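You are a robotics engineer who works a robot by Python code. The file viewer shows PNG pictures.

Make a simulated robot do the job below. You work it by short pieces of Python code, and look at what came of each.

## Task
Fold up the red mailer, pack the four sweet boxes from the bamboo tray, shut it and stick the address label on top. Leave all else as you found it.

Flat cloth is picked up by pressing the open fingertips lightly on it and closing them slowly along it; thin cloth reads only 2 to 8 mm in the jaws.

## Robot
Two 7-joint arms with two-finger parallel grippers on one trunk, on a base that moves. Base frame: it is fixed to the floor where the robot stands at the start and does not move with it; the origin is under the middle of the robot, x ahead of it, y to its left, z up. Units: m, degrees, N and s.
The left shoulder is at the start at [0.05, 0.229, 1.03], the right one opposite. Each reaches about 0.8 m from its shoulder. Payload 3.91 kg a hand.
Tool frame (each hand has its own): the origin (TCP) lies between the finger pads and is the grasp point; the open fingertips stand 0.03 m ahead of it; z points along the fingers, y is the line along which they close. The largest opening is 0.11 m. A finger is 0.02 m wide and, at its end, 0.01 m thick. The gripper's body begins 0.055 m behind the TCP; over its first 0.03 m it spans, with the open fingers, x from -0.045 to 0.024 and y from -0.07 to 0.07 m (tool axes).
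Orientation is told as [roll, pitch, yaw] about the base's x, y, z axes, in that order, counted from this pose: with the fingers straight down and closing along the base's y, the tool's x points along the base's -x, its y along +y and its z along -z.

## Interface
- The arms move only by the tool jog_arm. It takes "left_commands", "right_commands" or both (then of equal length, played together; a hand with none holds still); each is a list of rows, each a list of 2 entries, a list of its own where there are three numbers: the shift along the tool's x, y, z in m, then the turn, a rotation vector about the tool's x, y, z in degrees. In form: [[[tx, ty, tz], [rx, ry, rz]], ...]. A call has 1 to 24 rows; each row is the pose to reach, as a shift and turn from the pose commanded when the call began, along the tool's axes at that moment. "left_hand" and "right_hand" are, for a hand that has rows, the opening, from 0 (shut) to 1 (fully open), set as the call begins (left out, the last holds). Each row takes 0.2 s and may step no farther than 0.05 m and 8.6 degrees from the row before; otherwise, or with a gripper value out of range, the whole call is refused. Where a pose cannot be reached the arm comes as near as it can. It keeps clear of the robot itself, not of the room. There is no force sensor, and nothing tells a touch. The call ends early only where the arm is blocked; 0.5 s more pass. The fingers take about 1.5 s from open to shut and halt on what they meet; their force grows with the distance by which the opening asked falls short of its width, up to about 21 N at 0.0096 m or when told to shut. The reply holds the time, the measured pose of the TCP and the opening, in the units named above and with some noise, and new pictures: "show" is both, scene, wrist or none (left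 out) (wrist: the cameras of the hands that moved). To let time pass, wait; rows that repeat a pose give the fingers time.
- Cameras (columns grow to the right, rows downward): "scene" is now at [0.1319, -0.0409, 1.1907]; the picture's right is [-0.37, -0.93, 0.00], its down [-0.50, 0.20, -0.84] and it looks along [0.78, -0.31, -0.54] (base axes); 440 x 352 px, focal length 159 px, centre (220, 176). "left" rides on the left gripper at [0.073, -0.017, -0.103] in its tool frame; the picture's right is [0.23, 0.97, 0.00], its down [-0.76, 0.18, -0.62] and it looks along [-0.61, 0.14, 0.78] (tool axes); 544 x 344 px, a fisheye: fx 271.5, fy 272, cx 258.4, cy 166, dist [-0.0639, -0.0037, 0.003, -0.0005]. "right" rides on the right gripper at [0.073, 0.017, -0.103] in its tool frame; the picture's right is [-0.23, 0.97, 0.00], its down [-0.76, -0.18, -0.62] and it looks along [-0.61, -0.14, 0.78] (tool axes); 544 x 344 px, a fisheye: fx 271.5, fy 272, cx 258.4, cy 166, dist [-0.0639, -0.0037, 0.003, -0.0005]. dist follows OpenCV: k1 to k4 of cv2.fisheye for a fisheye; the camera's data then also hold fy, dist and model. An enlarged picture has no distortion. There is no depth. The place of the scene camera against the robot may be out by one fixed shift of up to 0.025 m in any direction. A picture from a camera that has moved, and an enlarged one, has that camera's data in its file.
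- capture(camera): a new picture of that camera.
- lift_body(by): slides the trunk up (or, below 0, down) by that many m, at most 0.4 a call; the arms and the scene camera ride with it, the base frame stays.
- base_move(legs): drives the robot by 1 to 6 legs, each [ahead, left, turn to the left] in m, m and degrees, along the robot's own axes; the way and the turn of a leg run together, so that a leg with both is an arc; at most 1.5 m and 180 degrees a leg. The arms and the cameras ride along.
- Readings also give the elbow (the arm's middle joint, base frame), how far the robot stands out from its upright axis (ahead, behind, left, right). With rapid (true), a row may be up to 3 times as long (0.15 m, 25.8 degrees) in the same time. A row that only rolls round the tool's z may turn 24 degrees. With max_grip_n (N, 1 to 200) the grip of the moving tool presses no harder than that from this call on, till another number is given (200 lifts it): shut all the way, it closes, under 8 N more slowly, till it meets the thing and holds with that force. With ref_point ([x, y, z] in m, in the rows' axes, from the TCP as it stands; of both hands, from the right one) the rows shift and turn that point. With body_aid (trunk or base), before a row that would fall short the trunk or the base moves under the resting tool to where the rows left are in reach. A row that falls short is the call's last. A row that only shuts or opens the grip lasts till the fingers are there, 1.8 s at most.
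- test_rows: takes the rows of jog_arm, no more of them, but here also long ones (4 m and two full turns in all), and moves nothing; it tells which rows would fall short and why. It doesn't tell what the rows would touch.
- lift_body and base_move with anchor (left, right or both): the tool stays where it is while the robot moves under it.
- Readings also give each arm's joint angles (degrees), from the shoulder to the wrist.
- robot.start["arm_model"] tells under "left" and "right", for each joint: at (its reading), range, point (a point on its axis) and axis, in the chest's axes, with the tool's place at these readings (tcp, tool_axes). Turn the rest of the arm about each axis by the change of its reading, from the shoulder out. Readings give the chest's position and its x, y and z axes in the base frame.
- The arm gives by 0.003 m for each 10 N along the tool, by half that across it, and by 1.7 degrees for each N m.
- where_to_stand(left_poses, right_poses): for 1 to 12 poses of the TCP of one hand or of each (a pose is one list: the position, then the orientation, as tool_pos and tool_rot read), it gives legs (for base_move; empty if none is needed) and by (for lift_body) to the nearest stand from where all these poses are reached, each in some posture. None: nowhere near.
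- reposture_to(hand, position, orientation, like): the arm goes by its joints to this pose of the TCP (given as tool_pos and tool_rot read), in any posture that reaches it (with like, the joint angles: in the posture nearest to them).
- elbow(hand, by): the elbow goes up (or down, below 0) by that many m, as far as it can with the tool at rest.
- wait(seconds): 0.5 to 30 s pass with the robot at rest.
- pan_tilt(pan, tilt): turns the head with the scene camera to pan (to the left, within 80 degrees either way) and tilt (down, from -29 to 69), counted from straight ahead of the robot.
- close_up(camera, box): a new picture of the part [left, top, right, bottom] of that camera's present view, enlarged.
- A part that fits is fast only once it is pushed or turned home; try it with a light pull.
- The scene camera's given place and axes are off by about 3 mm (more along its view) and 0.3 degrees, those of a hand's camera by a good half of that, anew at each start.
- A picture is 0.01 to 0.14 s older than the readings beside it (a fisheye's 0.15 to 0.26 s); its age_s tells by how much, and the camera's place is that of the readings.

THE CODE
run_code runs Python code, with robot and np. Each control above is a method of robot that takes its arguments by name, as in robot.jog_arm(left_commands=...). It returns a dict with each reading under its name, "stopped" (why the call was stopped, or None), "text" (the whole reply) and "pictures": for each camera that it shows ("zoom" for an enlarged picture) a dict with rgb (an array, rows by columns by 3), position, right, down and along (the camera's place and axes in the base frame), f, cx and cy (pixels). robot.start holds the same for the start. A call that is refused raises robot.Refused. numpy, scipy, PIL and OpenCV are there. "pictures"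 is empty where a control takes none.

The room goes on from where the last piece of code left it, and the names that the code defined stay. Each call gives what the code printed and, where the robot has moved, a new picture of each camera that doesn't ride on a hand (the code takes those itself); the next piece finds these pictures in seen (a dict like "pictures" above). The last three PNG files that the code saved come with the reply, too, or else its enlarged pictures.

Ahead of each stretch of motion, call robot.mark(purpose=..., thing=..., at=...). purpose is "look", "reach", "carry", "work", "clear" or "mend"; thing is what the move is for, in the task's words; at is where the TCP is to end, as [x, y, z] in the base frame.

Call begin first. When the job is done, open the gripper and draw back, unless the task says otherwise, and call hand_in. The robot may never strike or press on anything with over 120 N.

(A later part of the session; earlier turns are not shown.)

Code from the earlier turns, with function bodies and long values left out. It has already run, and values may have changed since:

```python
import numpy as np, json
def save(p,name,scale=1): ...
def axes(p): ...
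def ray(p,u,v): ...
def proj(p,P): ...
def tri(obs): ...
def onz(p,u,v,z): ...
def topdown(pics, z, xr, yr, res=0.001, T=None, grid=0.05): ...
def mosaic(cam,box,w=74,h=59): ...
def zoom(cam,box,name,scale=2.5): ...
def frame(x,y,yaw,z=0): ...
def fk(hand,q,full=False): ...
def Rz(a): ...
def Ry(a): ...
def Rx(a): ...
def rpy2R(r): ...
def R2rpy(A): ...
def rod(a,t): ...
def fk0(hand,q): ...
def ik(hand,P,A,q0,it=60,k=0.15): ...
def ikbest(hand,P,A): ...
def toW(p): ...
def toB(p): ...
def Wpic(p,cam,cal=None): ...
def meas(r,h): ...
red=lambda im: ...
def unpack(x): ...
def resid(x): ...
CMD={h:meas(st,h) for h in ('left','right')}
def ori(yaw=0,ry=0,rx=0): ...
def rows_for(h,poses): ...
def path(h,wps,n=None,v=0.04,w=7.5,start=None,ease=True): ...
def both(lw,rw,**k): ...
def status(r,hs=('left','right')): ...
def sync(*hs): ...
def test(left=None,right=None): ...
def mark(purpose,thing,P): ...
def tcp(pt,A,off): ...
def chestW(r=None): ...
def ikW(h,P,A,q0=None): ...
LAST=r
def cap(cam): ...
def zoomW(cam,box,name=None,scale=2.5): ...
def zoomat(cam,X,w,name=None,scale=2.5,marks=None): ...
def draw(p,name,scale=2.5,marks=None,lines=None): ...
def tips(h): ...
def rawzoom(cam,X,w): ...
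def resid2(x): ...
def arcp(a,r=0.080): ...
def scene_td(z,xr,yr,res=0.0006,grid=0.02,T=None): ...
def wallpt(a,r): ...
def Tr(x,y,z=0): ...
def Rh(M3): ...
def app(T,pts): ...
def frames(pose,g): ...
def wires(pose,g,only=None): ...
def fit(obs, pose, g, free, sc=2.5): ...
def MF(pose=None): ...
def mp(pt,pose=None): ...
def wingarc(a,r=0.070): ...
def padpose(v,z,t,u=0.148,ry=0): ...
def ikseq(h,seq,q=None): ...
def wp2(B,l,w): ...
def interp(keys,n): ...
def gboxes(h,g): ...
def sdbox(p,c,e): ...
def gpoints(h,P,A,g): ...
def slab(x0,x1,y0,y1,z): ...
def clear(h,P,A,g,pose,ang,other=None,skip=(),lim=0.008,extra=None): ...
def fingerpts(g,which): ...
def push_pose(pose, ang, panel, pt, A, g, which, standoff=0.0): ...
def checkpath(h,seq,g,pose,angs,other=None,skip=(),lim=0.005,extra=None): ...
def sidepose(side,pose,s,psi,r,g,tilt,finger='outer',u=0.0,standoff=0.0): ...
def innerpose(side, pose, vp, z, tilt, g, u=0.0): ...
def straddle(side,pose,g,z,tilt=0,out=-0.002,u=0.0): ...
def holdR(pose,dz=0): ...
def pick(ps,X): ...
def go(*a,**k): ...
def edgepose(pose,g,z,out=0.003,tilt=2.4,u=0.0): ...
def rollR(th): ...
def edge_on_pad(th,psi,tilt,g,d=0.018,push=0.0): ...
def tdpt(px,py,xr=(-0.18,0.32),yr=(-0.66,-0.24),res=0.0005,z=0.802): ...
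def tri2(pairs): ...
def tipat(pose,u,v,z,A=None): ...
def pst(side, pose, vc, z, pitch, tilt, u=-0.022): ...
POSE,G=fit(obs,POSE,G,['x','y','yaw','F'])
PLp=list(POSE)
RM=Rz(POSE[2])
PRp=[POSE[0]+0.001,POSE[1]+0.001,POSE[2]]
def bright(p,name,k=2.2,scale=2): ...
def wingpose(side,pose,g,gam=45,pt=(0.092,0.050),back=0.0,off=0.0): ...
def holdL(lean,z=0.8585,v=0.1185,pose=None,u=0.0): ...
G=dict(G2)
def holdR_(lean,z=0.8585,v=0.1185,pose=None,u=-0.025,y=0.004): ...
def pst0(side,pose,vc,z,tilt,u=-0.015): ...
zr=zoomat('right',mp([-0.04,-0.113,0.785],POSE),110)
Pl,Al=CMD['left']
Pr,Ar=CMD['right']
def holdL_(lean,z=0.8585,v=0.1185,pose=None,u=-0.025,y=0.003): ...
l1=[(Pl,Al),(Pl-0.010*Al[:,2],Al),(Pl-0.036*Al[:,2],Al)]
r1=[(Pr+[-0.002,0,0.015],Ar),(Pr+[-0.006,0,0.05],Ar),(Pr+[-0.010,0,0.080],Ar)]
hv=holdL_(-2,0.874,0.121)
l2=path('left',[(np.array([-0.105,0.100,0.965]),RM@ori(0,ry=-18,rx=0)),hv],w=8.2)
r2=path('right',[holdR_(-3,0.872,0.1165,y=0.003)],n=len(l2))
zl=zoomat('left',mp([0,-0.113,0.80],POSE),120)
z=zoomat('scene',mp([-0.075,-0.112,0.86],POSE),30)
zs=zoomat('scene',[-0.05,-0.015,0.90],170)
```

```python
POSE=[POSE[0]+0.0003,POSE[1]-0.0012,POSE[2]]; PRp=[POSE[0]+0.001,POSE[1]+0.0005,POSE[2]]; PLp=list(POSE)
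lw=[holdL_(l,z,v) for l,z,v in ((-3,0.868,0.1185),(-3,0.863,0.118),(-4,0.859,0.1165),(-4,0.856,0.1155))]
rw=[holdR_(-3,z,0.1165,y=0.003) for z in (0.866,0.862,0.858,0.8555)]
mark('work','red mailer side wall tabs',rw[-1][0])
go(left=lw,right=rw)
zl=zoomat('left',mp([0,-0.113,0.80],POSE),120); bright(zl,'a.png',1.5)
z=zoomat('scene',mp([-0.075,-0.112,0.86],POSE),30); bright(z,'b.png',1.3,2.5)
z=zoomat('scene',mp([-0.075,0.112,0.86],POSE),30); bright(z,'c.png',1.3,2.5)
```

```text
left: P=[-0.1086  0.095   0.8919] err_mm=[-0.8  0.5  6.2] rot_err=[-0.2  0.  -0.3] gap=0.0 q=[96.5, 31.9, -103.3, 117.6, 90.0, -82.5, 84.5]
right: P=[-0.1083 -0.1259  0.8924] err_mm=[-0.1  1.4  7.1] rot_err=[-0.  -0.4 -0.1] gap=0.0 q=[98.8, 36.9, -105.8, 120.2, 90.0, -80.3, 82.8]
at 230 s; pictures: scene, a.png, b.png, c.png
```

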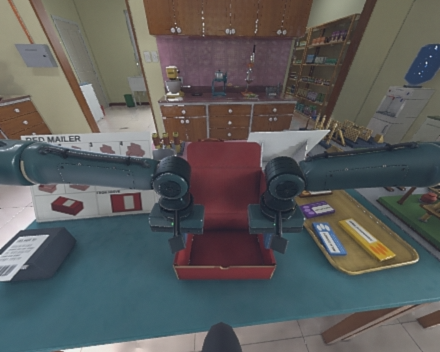

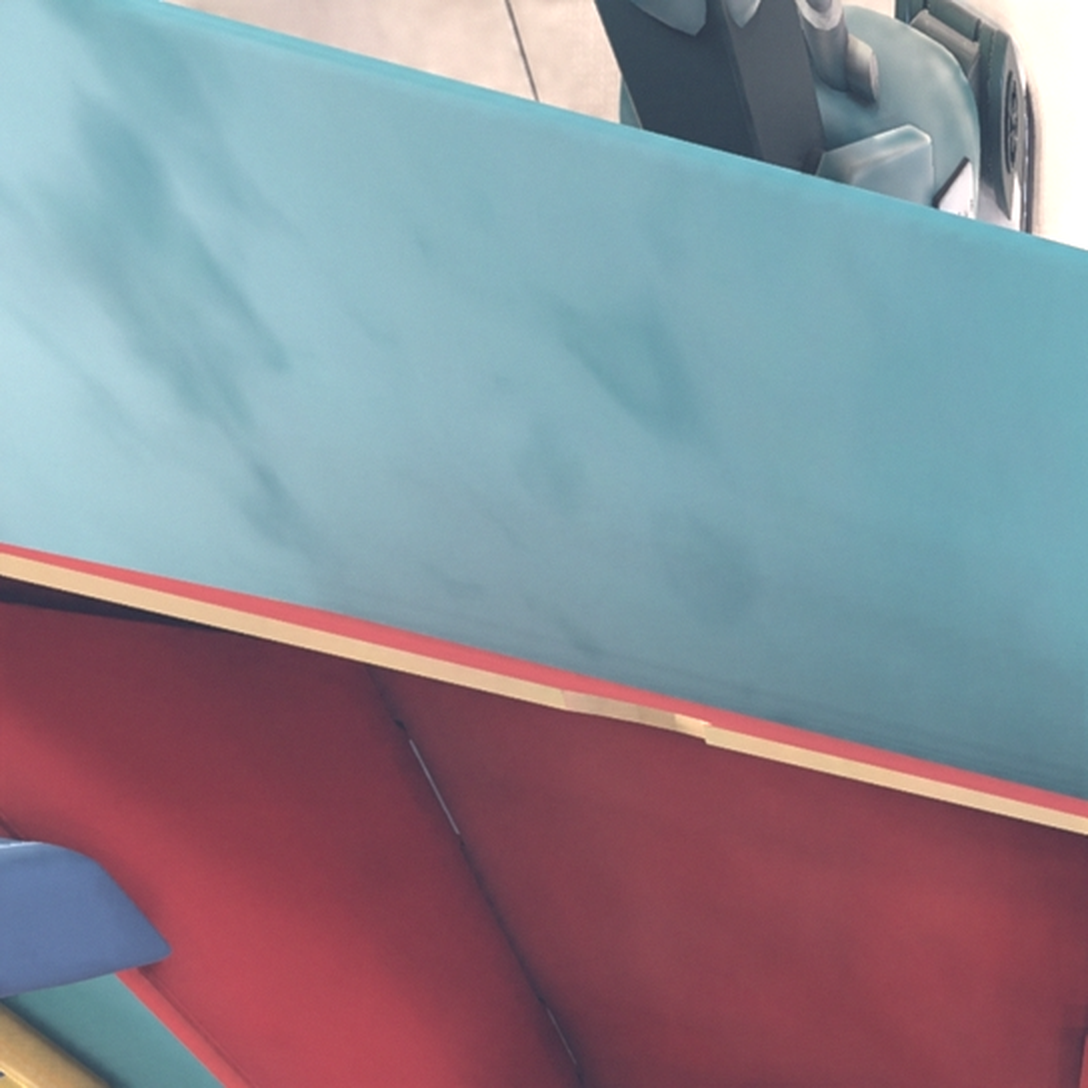

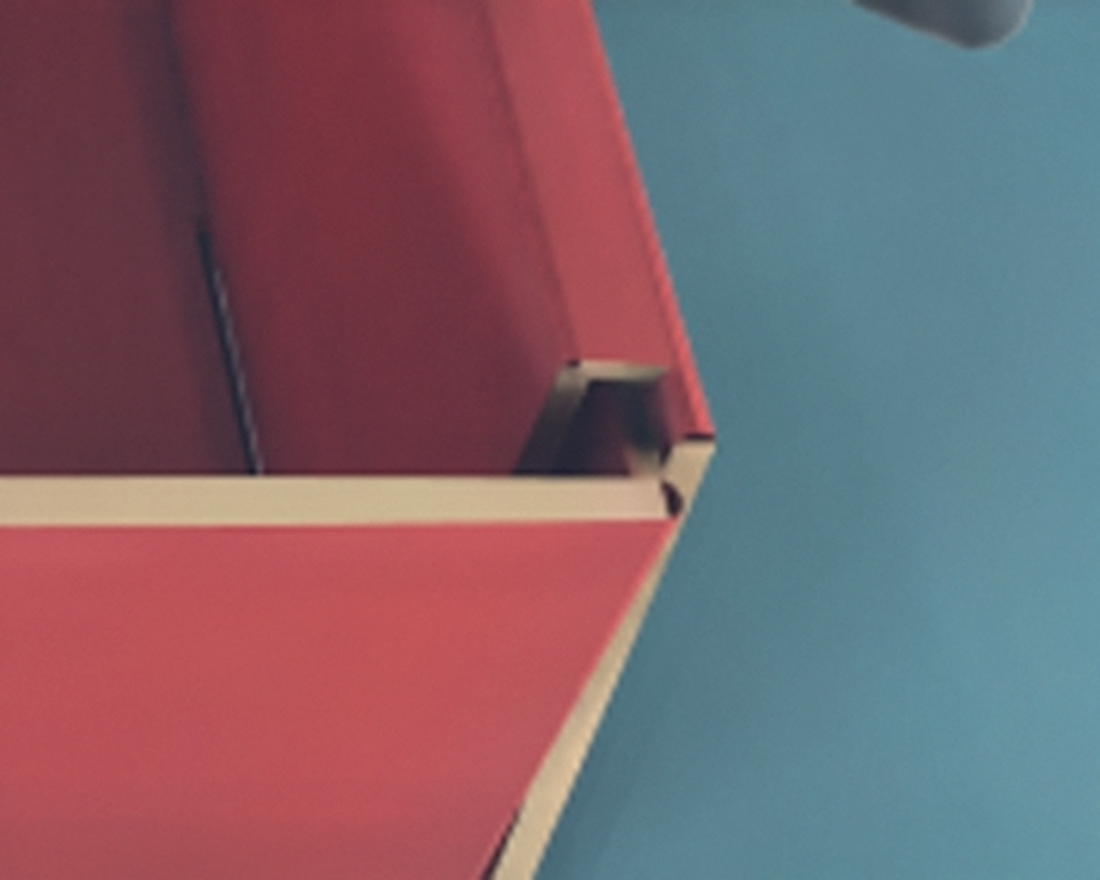

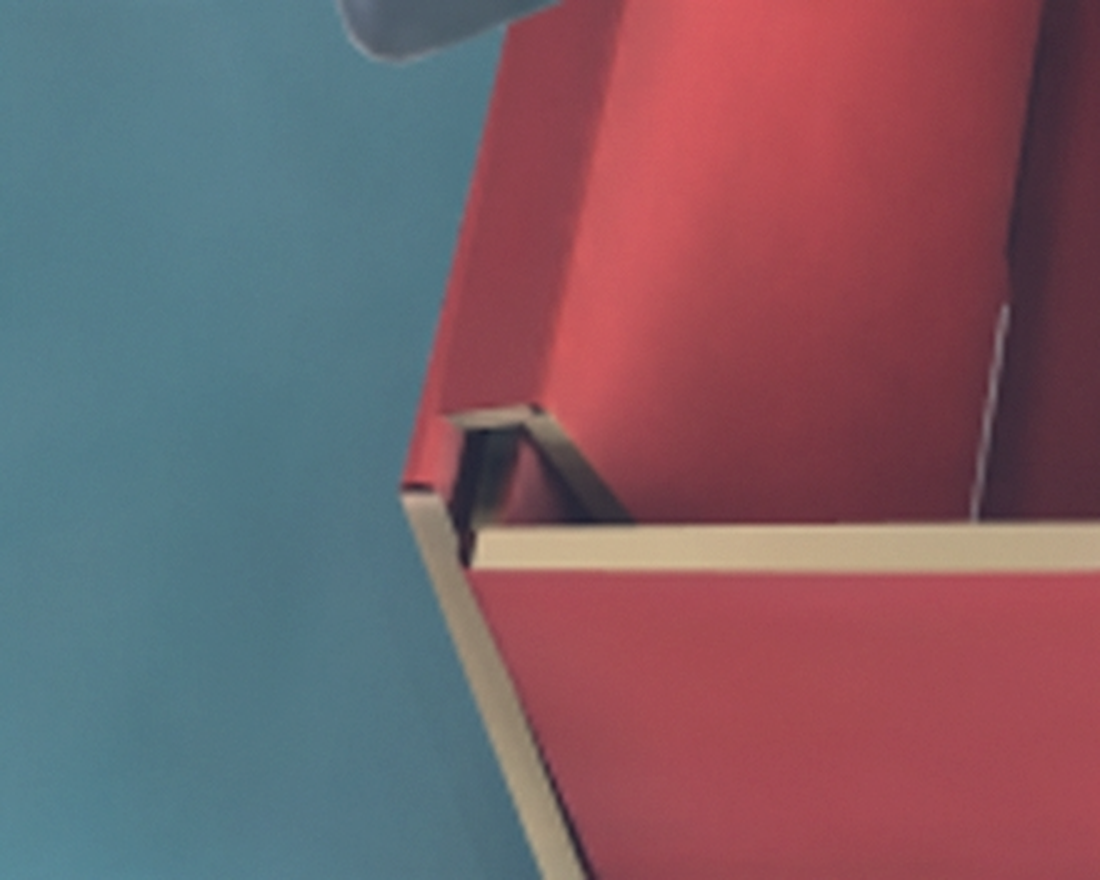

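```python
fl=cap('left'); print(proj(fl,mp([-0.04,-0.113,0.783],POSE)),proj(fl,mp([0.04,-0.113,0.783],POSE)))
z=zoomat('left',mp([0.035,-0.113,0.783],POSE),50); bright(z,'a.png',2.0)
z=zoomat('right',mp([-0.04,-0.113,0.785],POSE),70); bright(z,'b.png',1.8)
z=zoomat('right',mp([0.035,0.10,0.785],POSE),70); bright(z,'c.png',1.8)
```

```text
[33.0652 47.5993] [ 40.2311 116.2945]
at 230 s; pictures: a.png, b.png, c.png
```

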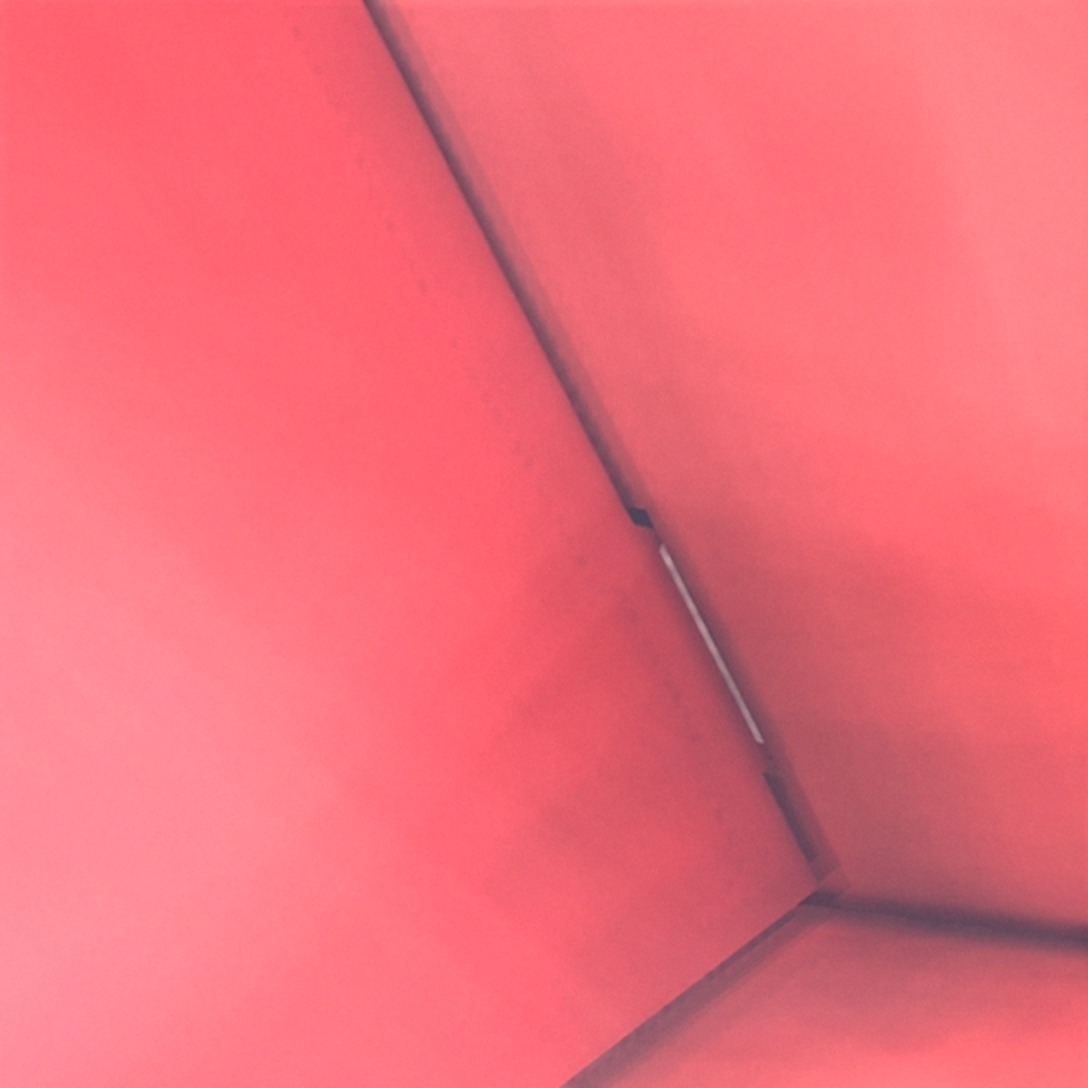

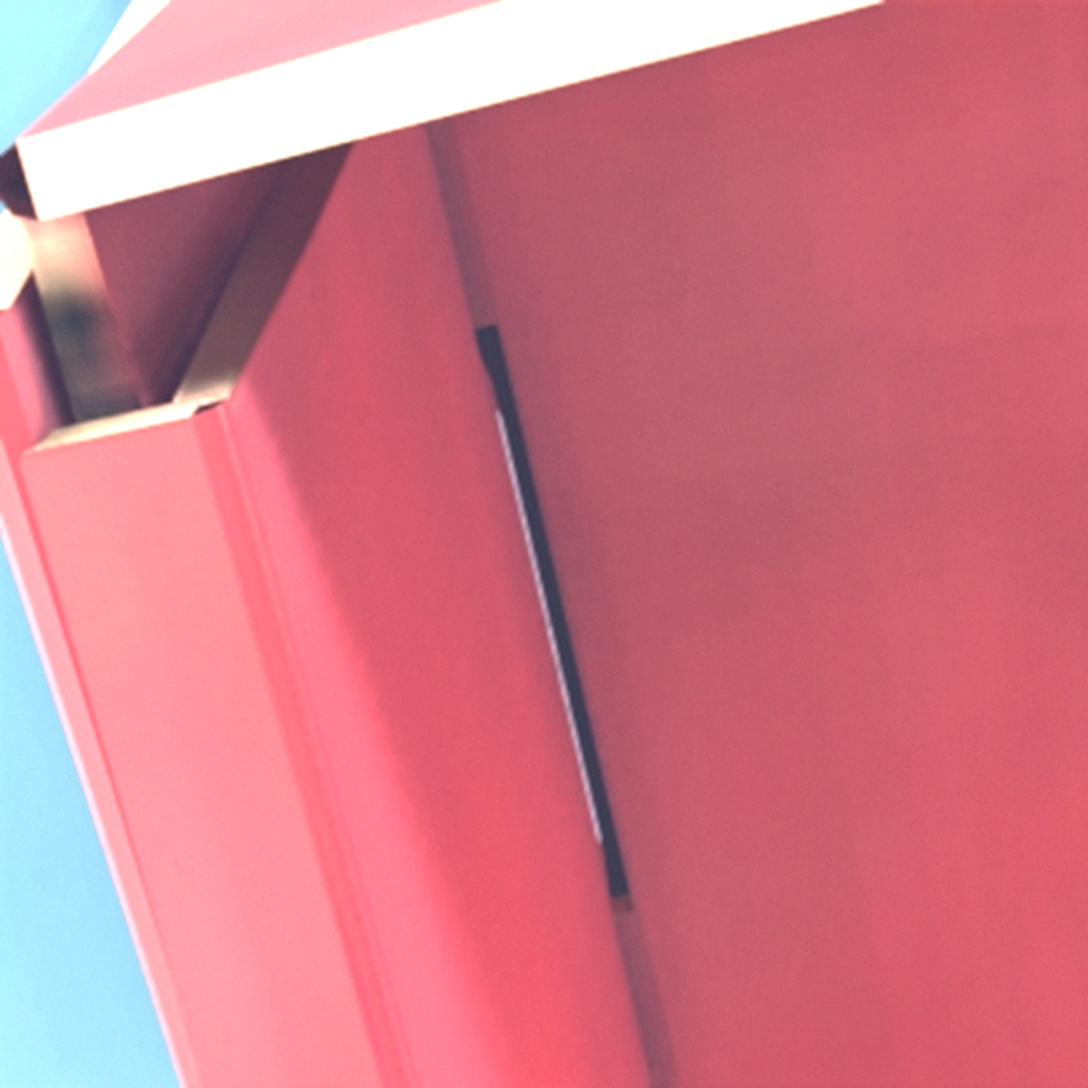

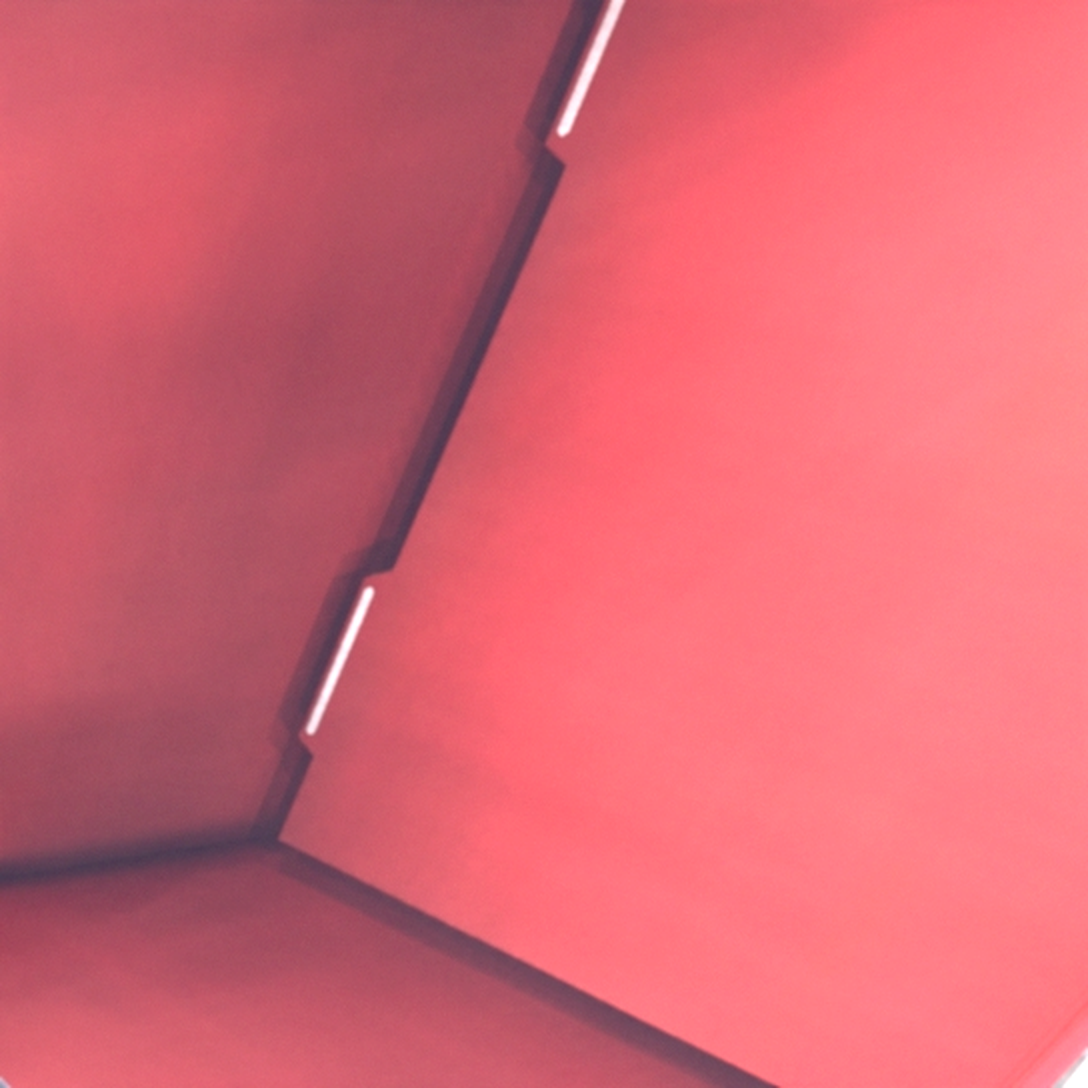

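```python
z1b=zoomat('left',mp([0.082,-0.116,0.858],POSE),50); draw(z1b,'a.png',2,marks=[app(frames(PLp,{**G,'B':b})['B'],[(0.078,-0.1185,0.0013)])[0] for b in (82,84,86,88,90)])
z2b=zoomat('right',mp([0.082,0.116,0.858],POSE),50); draw(z2b,'b.png',2,marks=[app(frames(PRp,{**G,'B':b})['B'],[(0.078,0.1185,0.0013)])[0] for b in (82,84,86,88,90)])
```

```text
at 230 s; pictures: a.png, b.png
```

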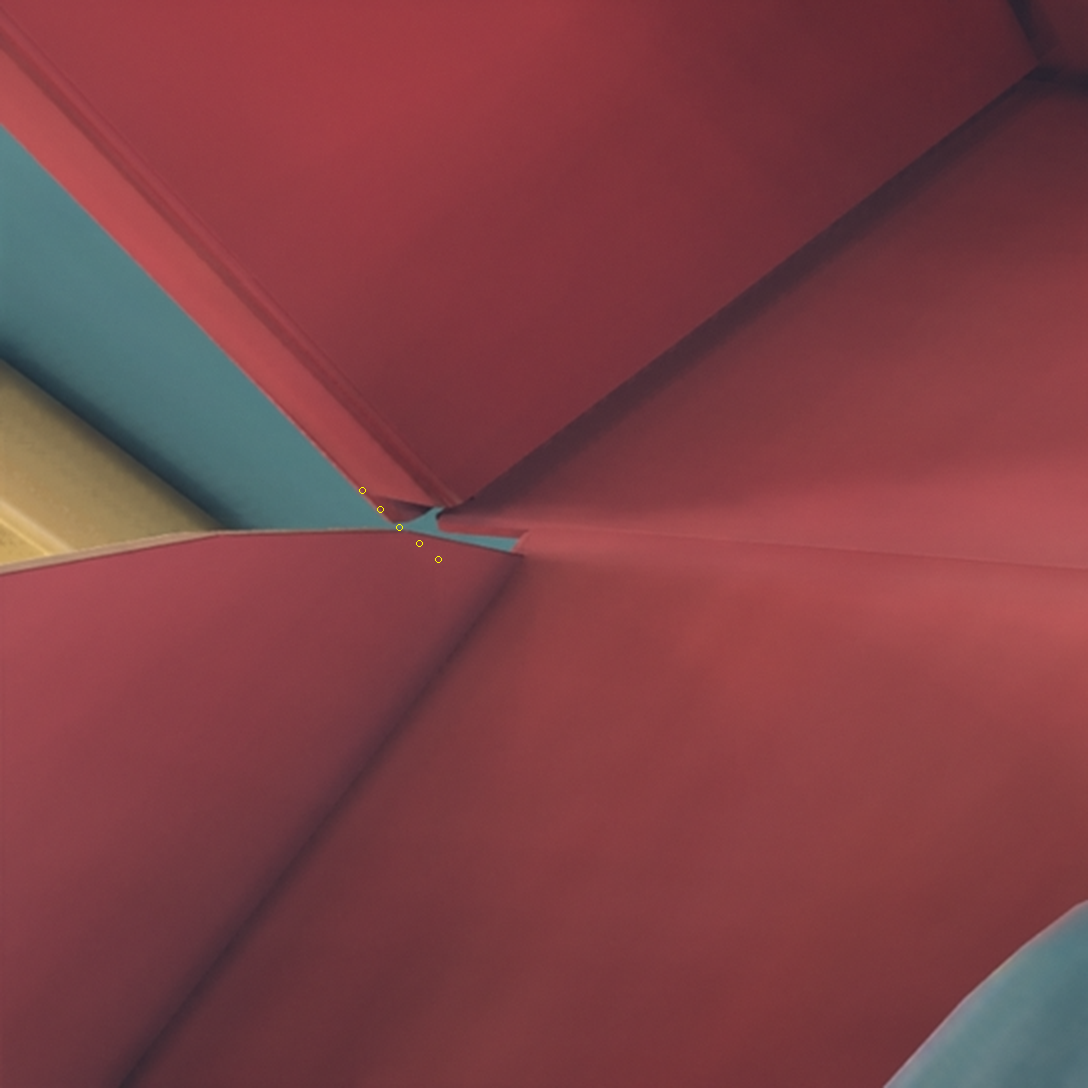

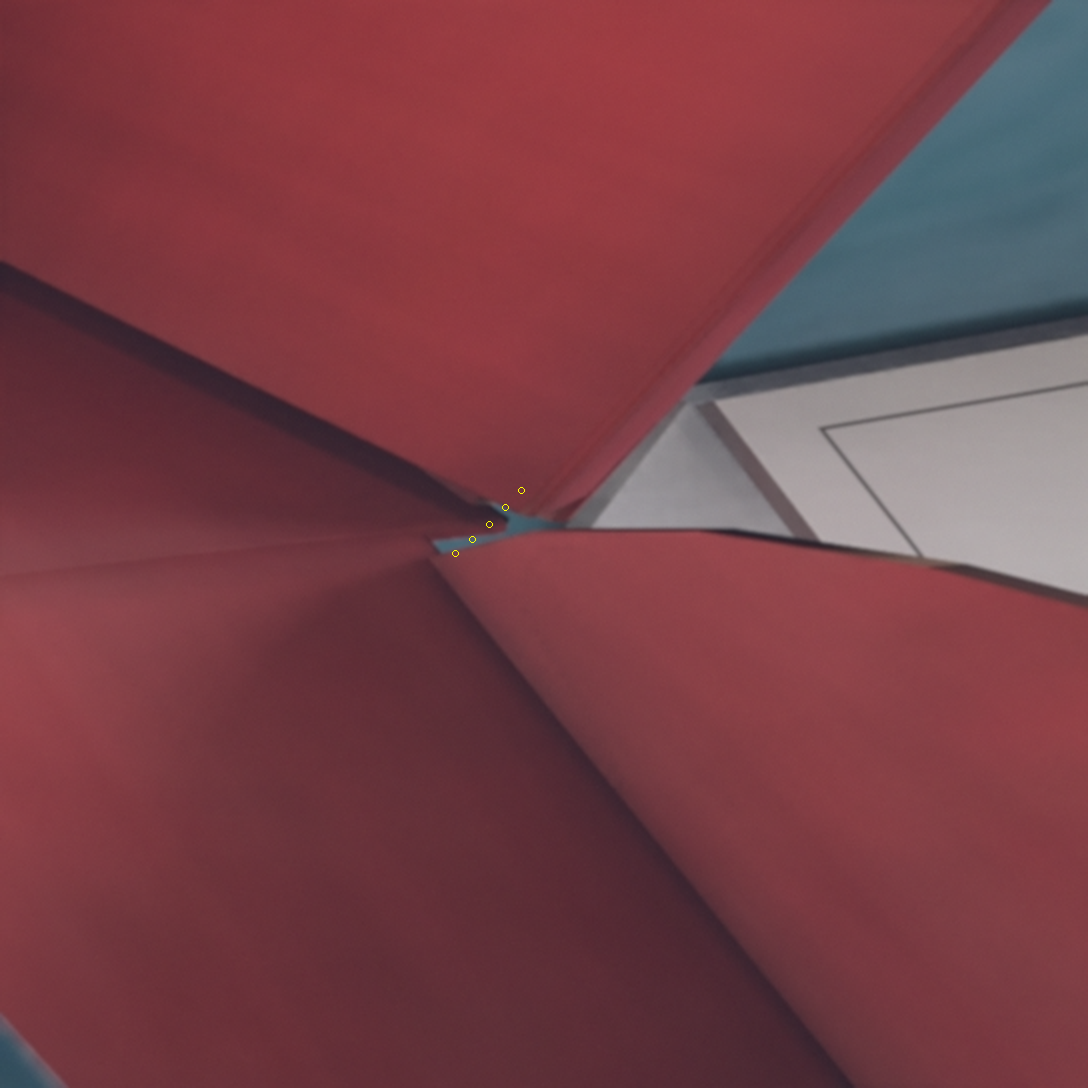

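```python
G.update(B=86.3,lid=-19,wR=85,wL=87)
Pl,Al=CMD['left']; Pr,Ar=CMD['right']
A1=[(Pl+[0,0,0.007],Al),(Pl+[0,0,0.015],Al)]
mark('mend','red mailer left side wall',pst0('L',PLp,0.122,0.794,2.2)[0])
go(left=A1,right=[(Pr+[0,0,0.002],Ar)],quiet=True)
A1=[pst0('L',PLp,*k) for k in ((0.114,0.872,3,-0.023),(0.114,0.872,2,-0.02),(0.114,0.868,2,-0.018),(0.114,0.852,2),(0.110,0.835,2),(0.105,0.818,3),(0.104,0.806,3))]
checkpath('left',A1[2:],0.042,PLp,G,(*CMD['right'],0),skip=('iL','sL','tL','eFL'),lim=0.006)
go(left=A1,lh=0.042/0.11,quiet=True)
A2=[pst0('L',PLp,vc,zz,t) for vc,zz,t in ((0.106,0.801,3),(0.111,0.797,3),(0.116,0.795,3),(0.120,0.794,2.8),(0.1215,0.794,2.3))]
go(left=A2,lh=0,grip=200)
z=zoomat('left',mp([-0.04,0.113,0.785],POSE),90); bright(z,'b.png',1.8)
go(left=[pst0('L',PLp,0.1195,0.794,1.0),pst0('L',PLp,0.118,0.794,0.5)],lh=0.024/0.11)
z=zoomat('left',mp([-0.04,0.113,0.785],POSE),90); bright(z,'a.png',1.8)
z=zoomat('right',mp([0.035,0.113,0.785],POSE),50); bright(z,'c.png',1.8)
```

```text
left: P=[-0.0965  0.0991  0.829 ] err_mm=[ 1.2 -5.3  5. ] rot_err=[-1.7 -0.2 -0.1] gap=0.0091 q=[90.0, 33.5, -107.4, 114.5, 82.4, -74.8, 81.8]
left: P=[-0.0982  0.1018  0.8238] err_mm=[-0.4 -0.1 -0.2] rot_err=[-0.2  0.3  0. ] gap=0.0238 q=[89.3, 33.9, -107.6, 114.5, 82.0, -74.3, 81.5]
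at 235 s; pictures: scene, b.png, a.png, c.png
```

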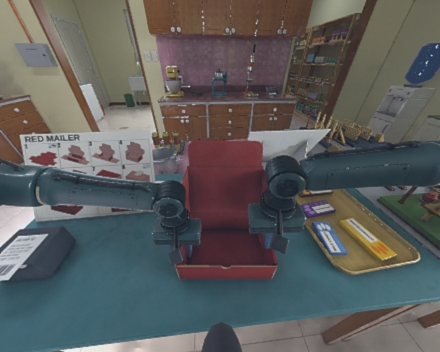

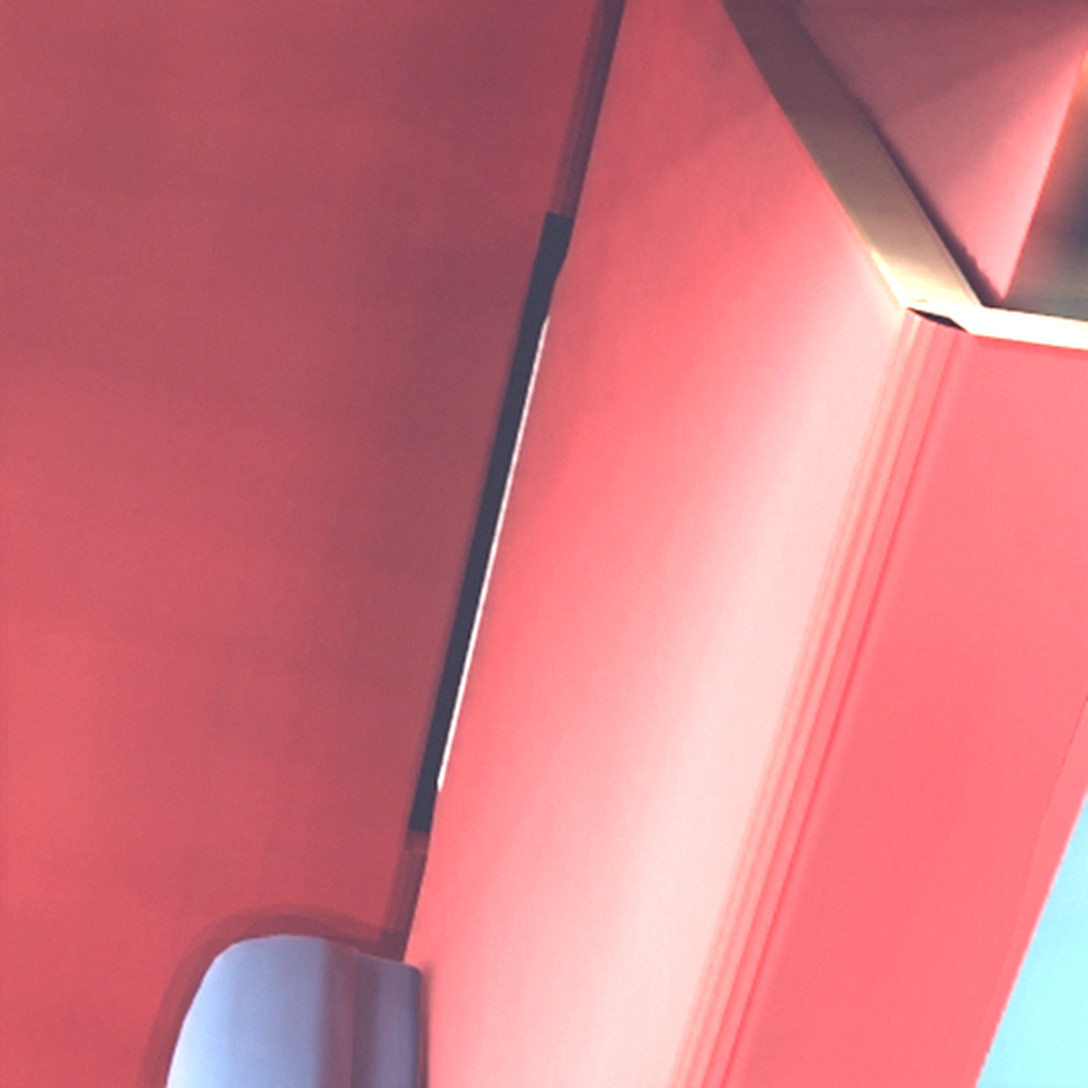

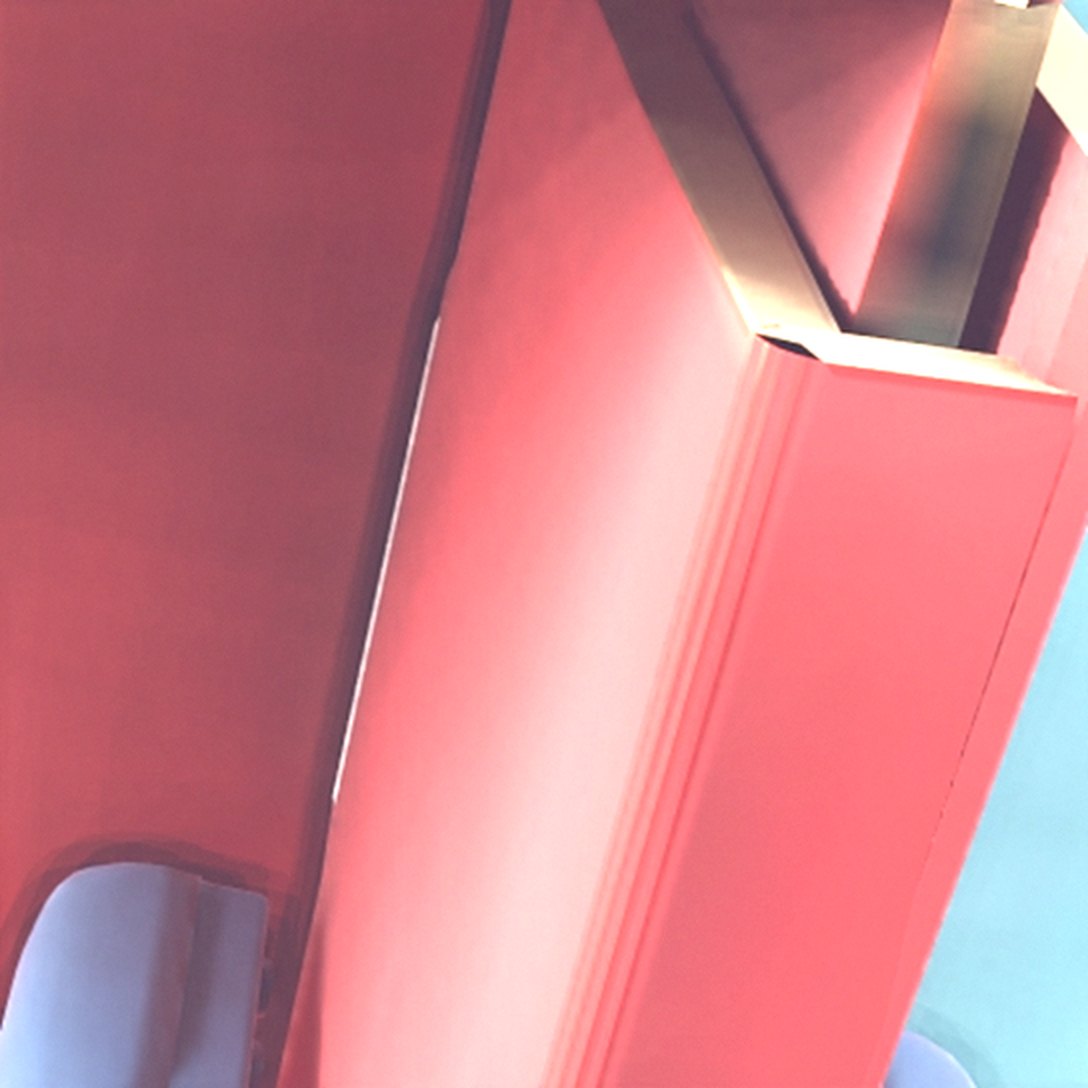

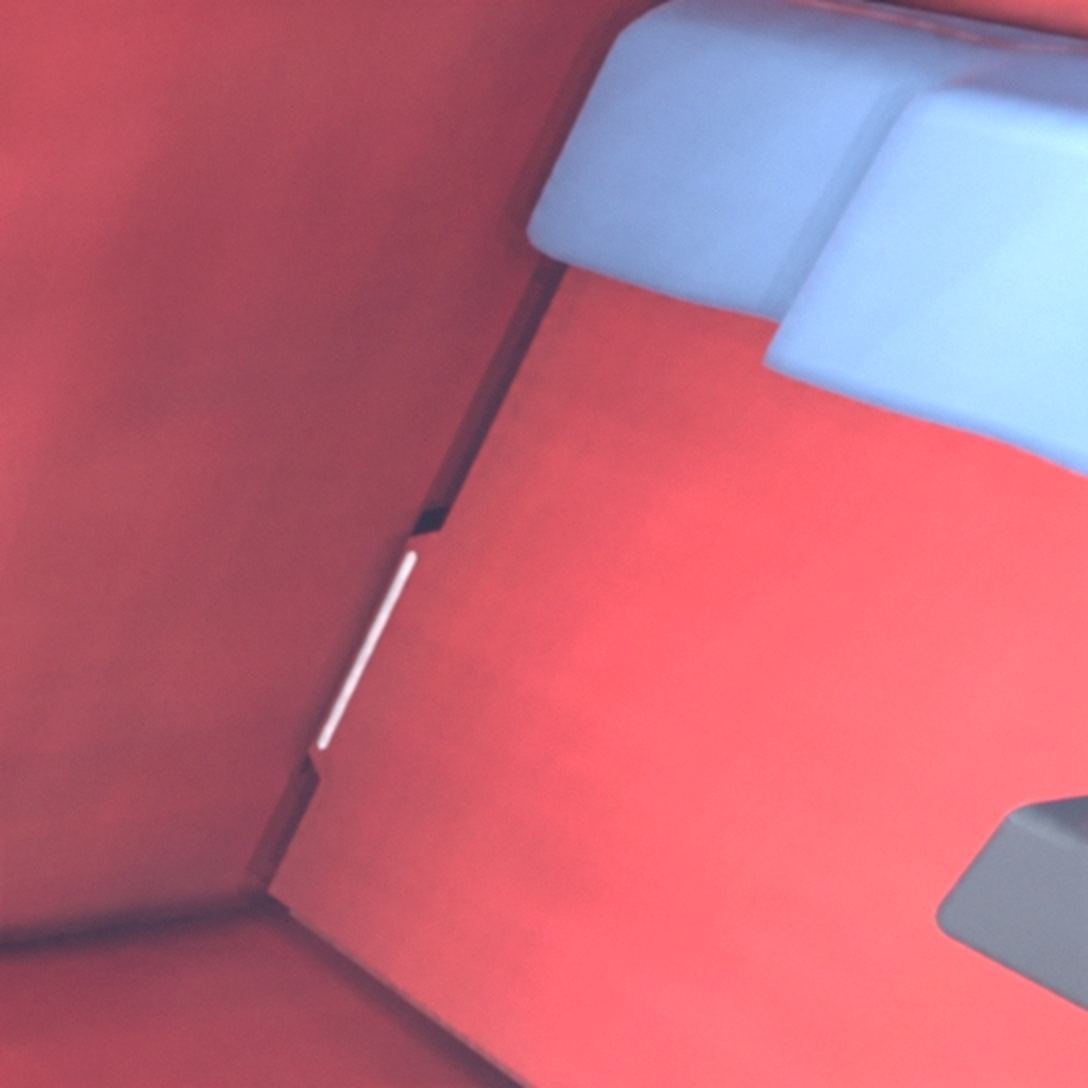

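```python
Pl,Al=CMD['left']
AL1=RM@ori(0,rx=2.5); tip=Pl+Al@[0,-0.012,0.03]
rows=[(tcp(tip+RM@[0,dv,dz],AL1,[0,-0.012,0.03]),AL1) for dv,dz in ((0.002,0.002),(0.0034,0.0),(0.0034,-0.003))]
go(left=rows)
z=zoomat('left',mp([-0.04,0.113,0.785],POSE),90); bright(z,'a.png',1.8)
z=zoomat('right',mp([0.035,0.113,0.785],POSE),50); bright(z,'c.png',1.8)
```

```text
left: P=[-0.0986  0.1046  0.8202] err_mm=[-0.9  0.5 -1.2] rot_err=[-0.1  0.2  0. ] gap=0.0238 q=[89.4, 32.7, -108.2, 113.8, 81.7, -75.8, 82.2]
at 236 s; pictures: scene, a.png, c.png
```

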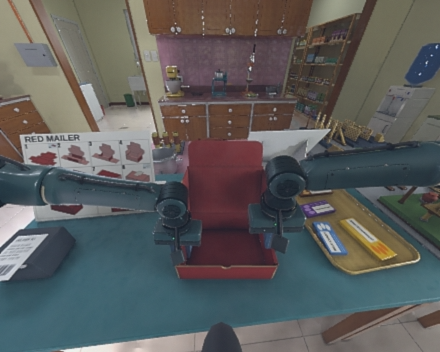

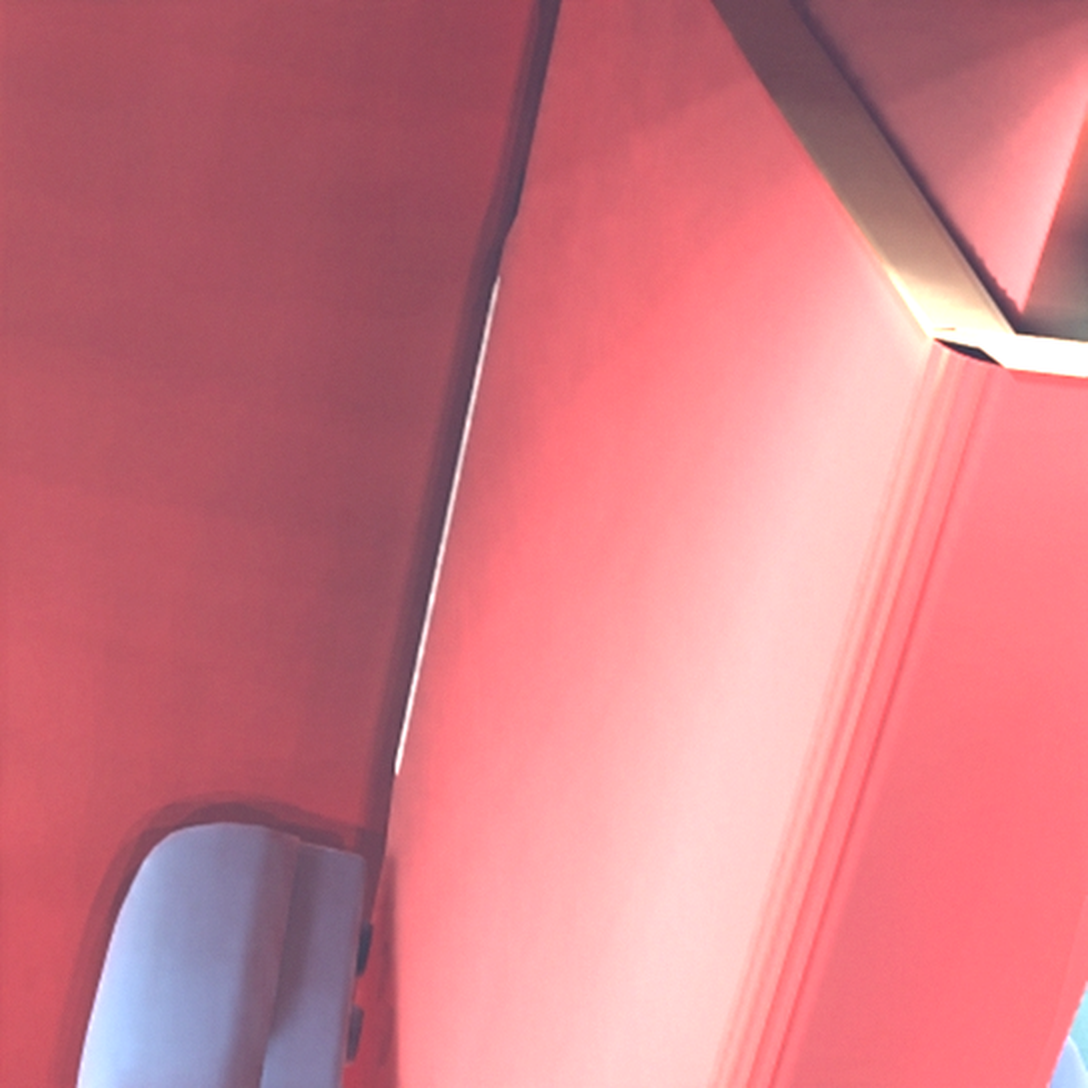

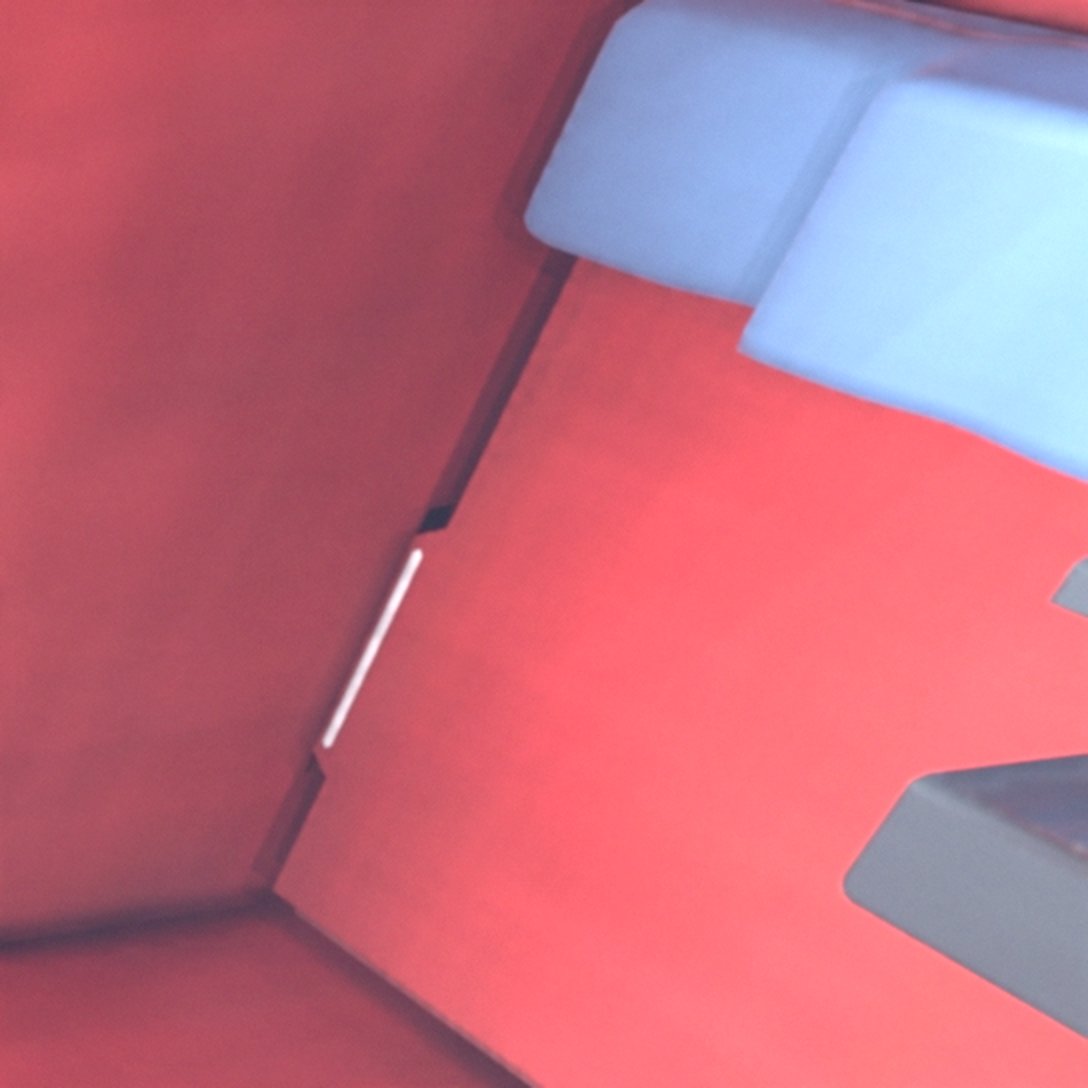

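```python
import inspect
pl=cap('left'); pr=cap('right'); ps=cap('scene')
bright(pl,'a.png',1.6,2)
z=zoomat('left',mp([0.04,0.113,0.783]),140,'b.png',2.2)
z2=zoomat('scene',mp([0.0,0.0,0.83]),170,'c.png',2.2)
print(meas(LAST,'left'),LAST['left_finger_gap'])
print(PLp,PRp)
```

```text
(array([-0.0986,  0.1046,  0.8202]), array([[-1.    ,  0.006 , -0.0032],
       [ 0.0059,  0.9991,  0.0419],
       [ 0.0035,  0.0419, -0.9991]])) 0.0238
[np.float64(-0.08345320996297852), np.float64(-0.016027524430554968), np.float64(-0.3591728701301669)] [np.float64(-0.08245320996297852), np.float64(-0.015527524430554968), np.float64(-0.3591728701301669)]
at 236 s; pictures: a.png, b.png, c.png
```

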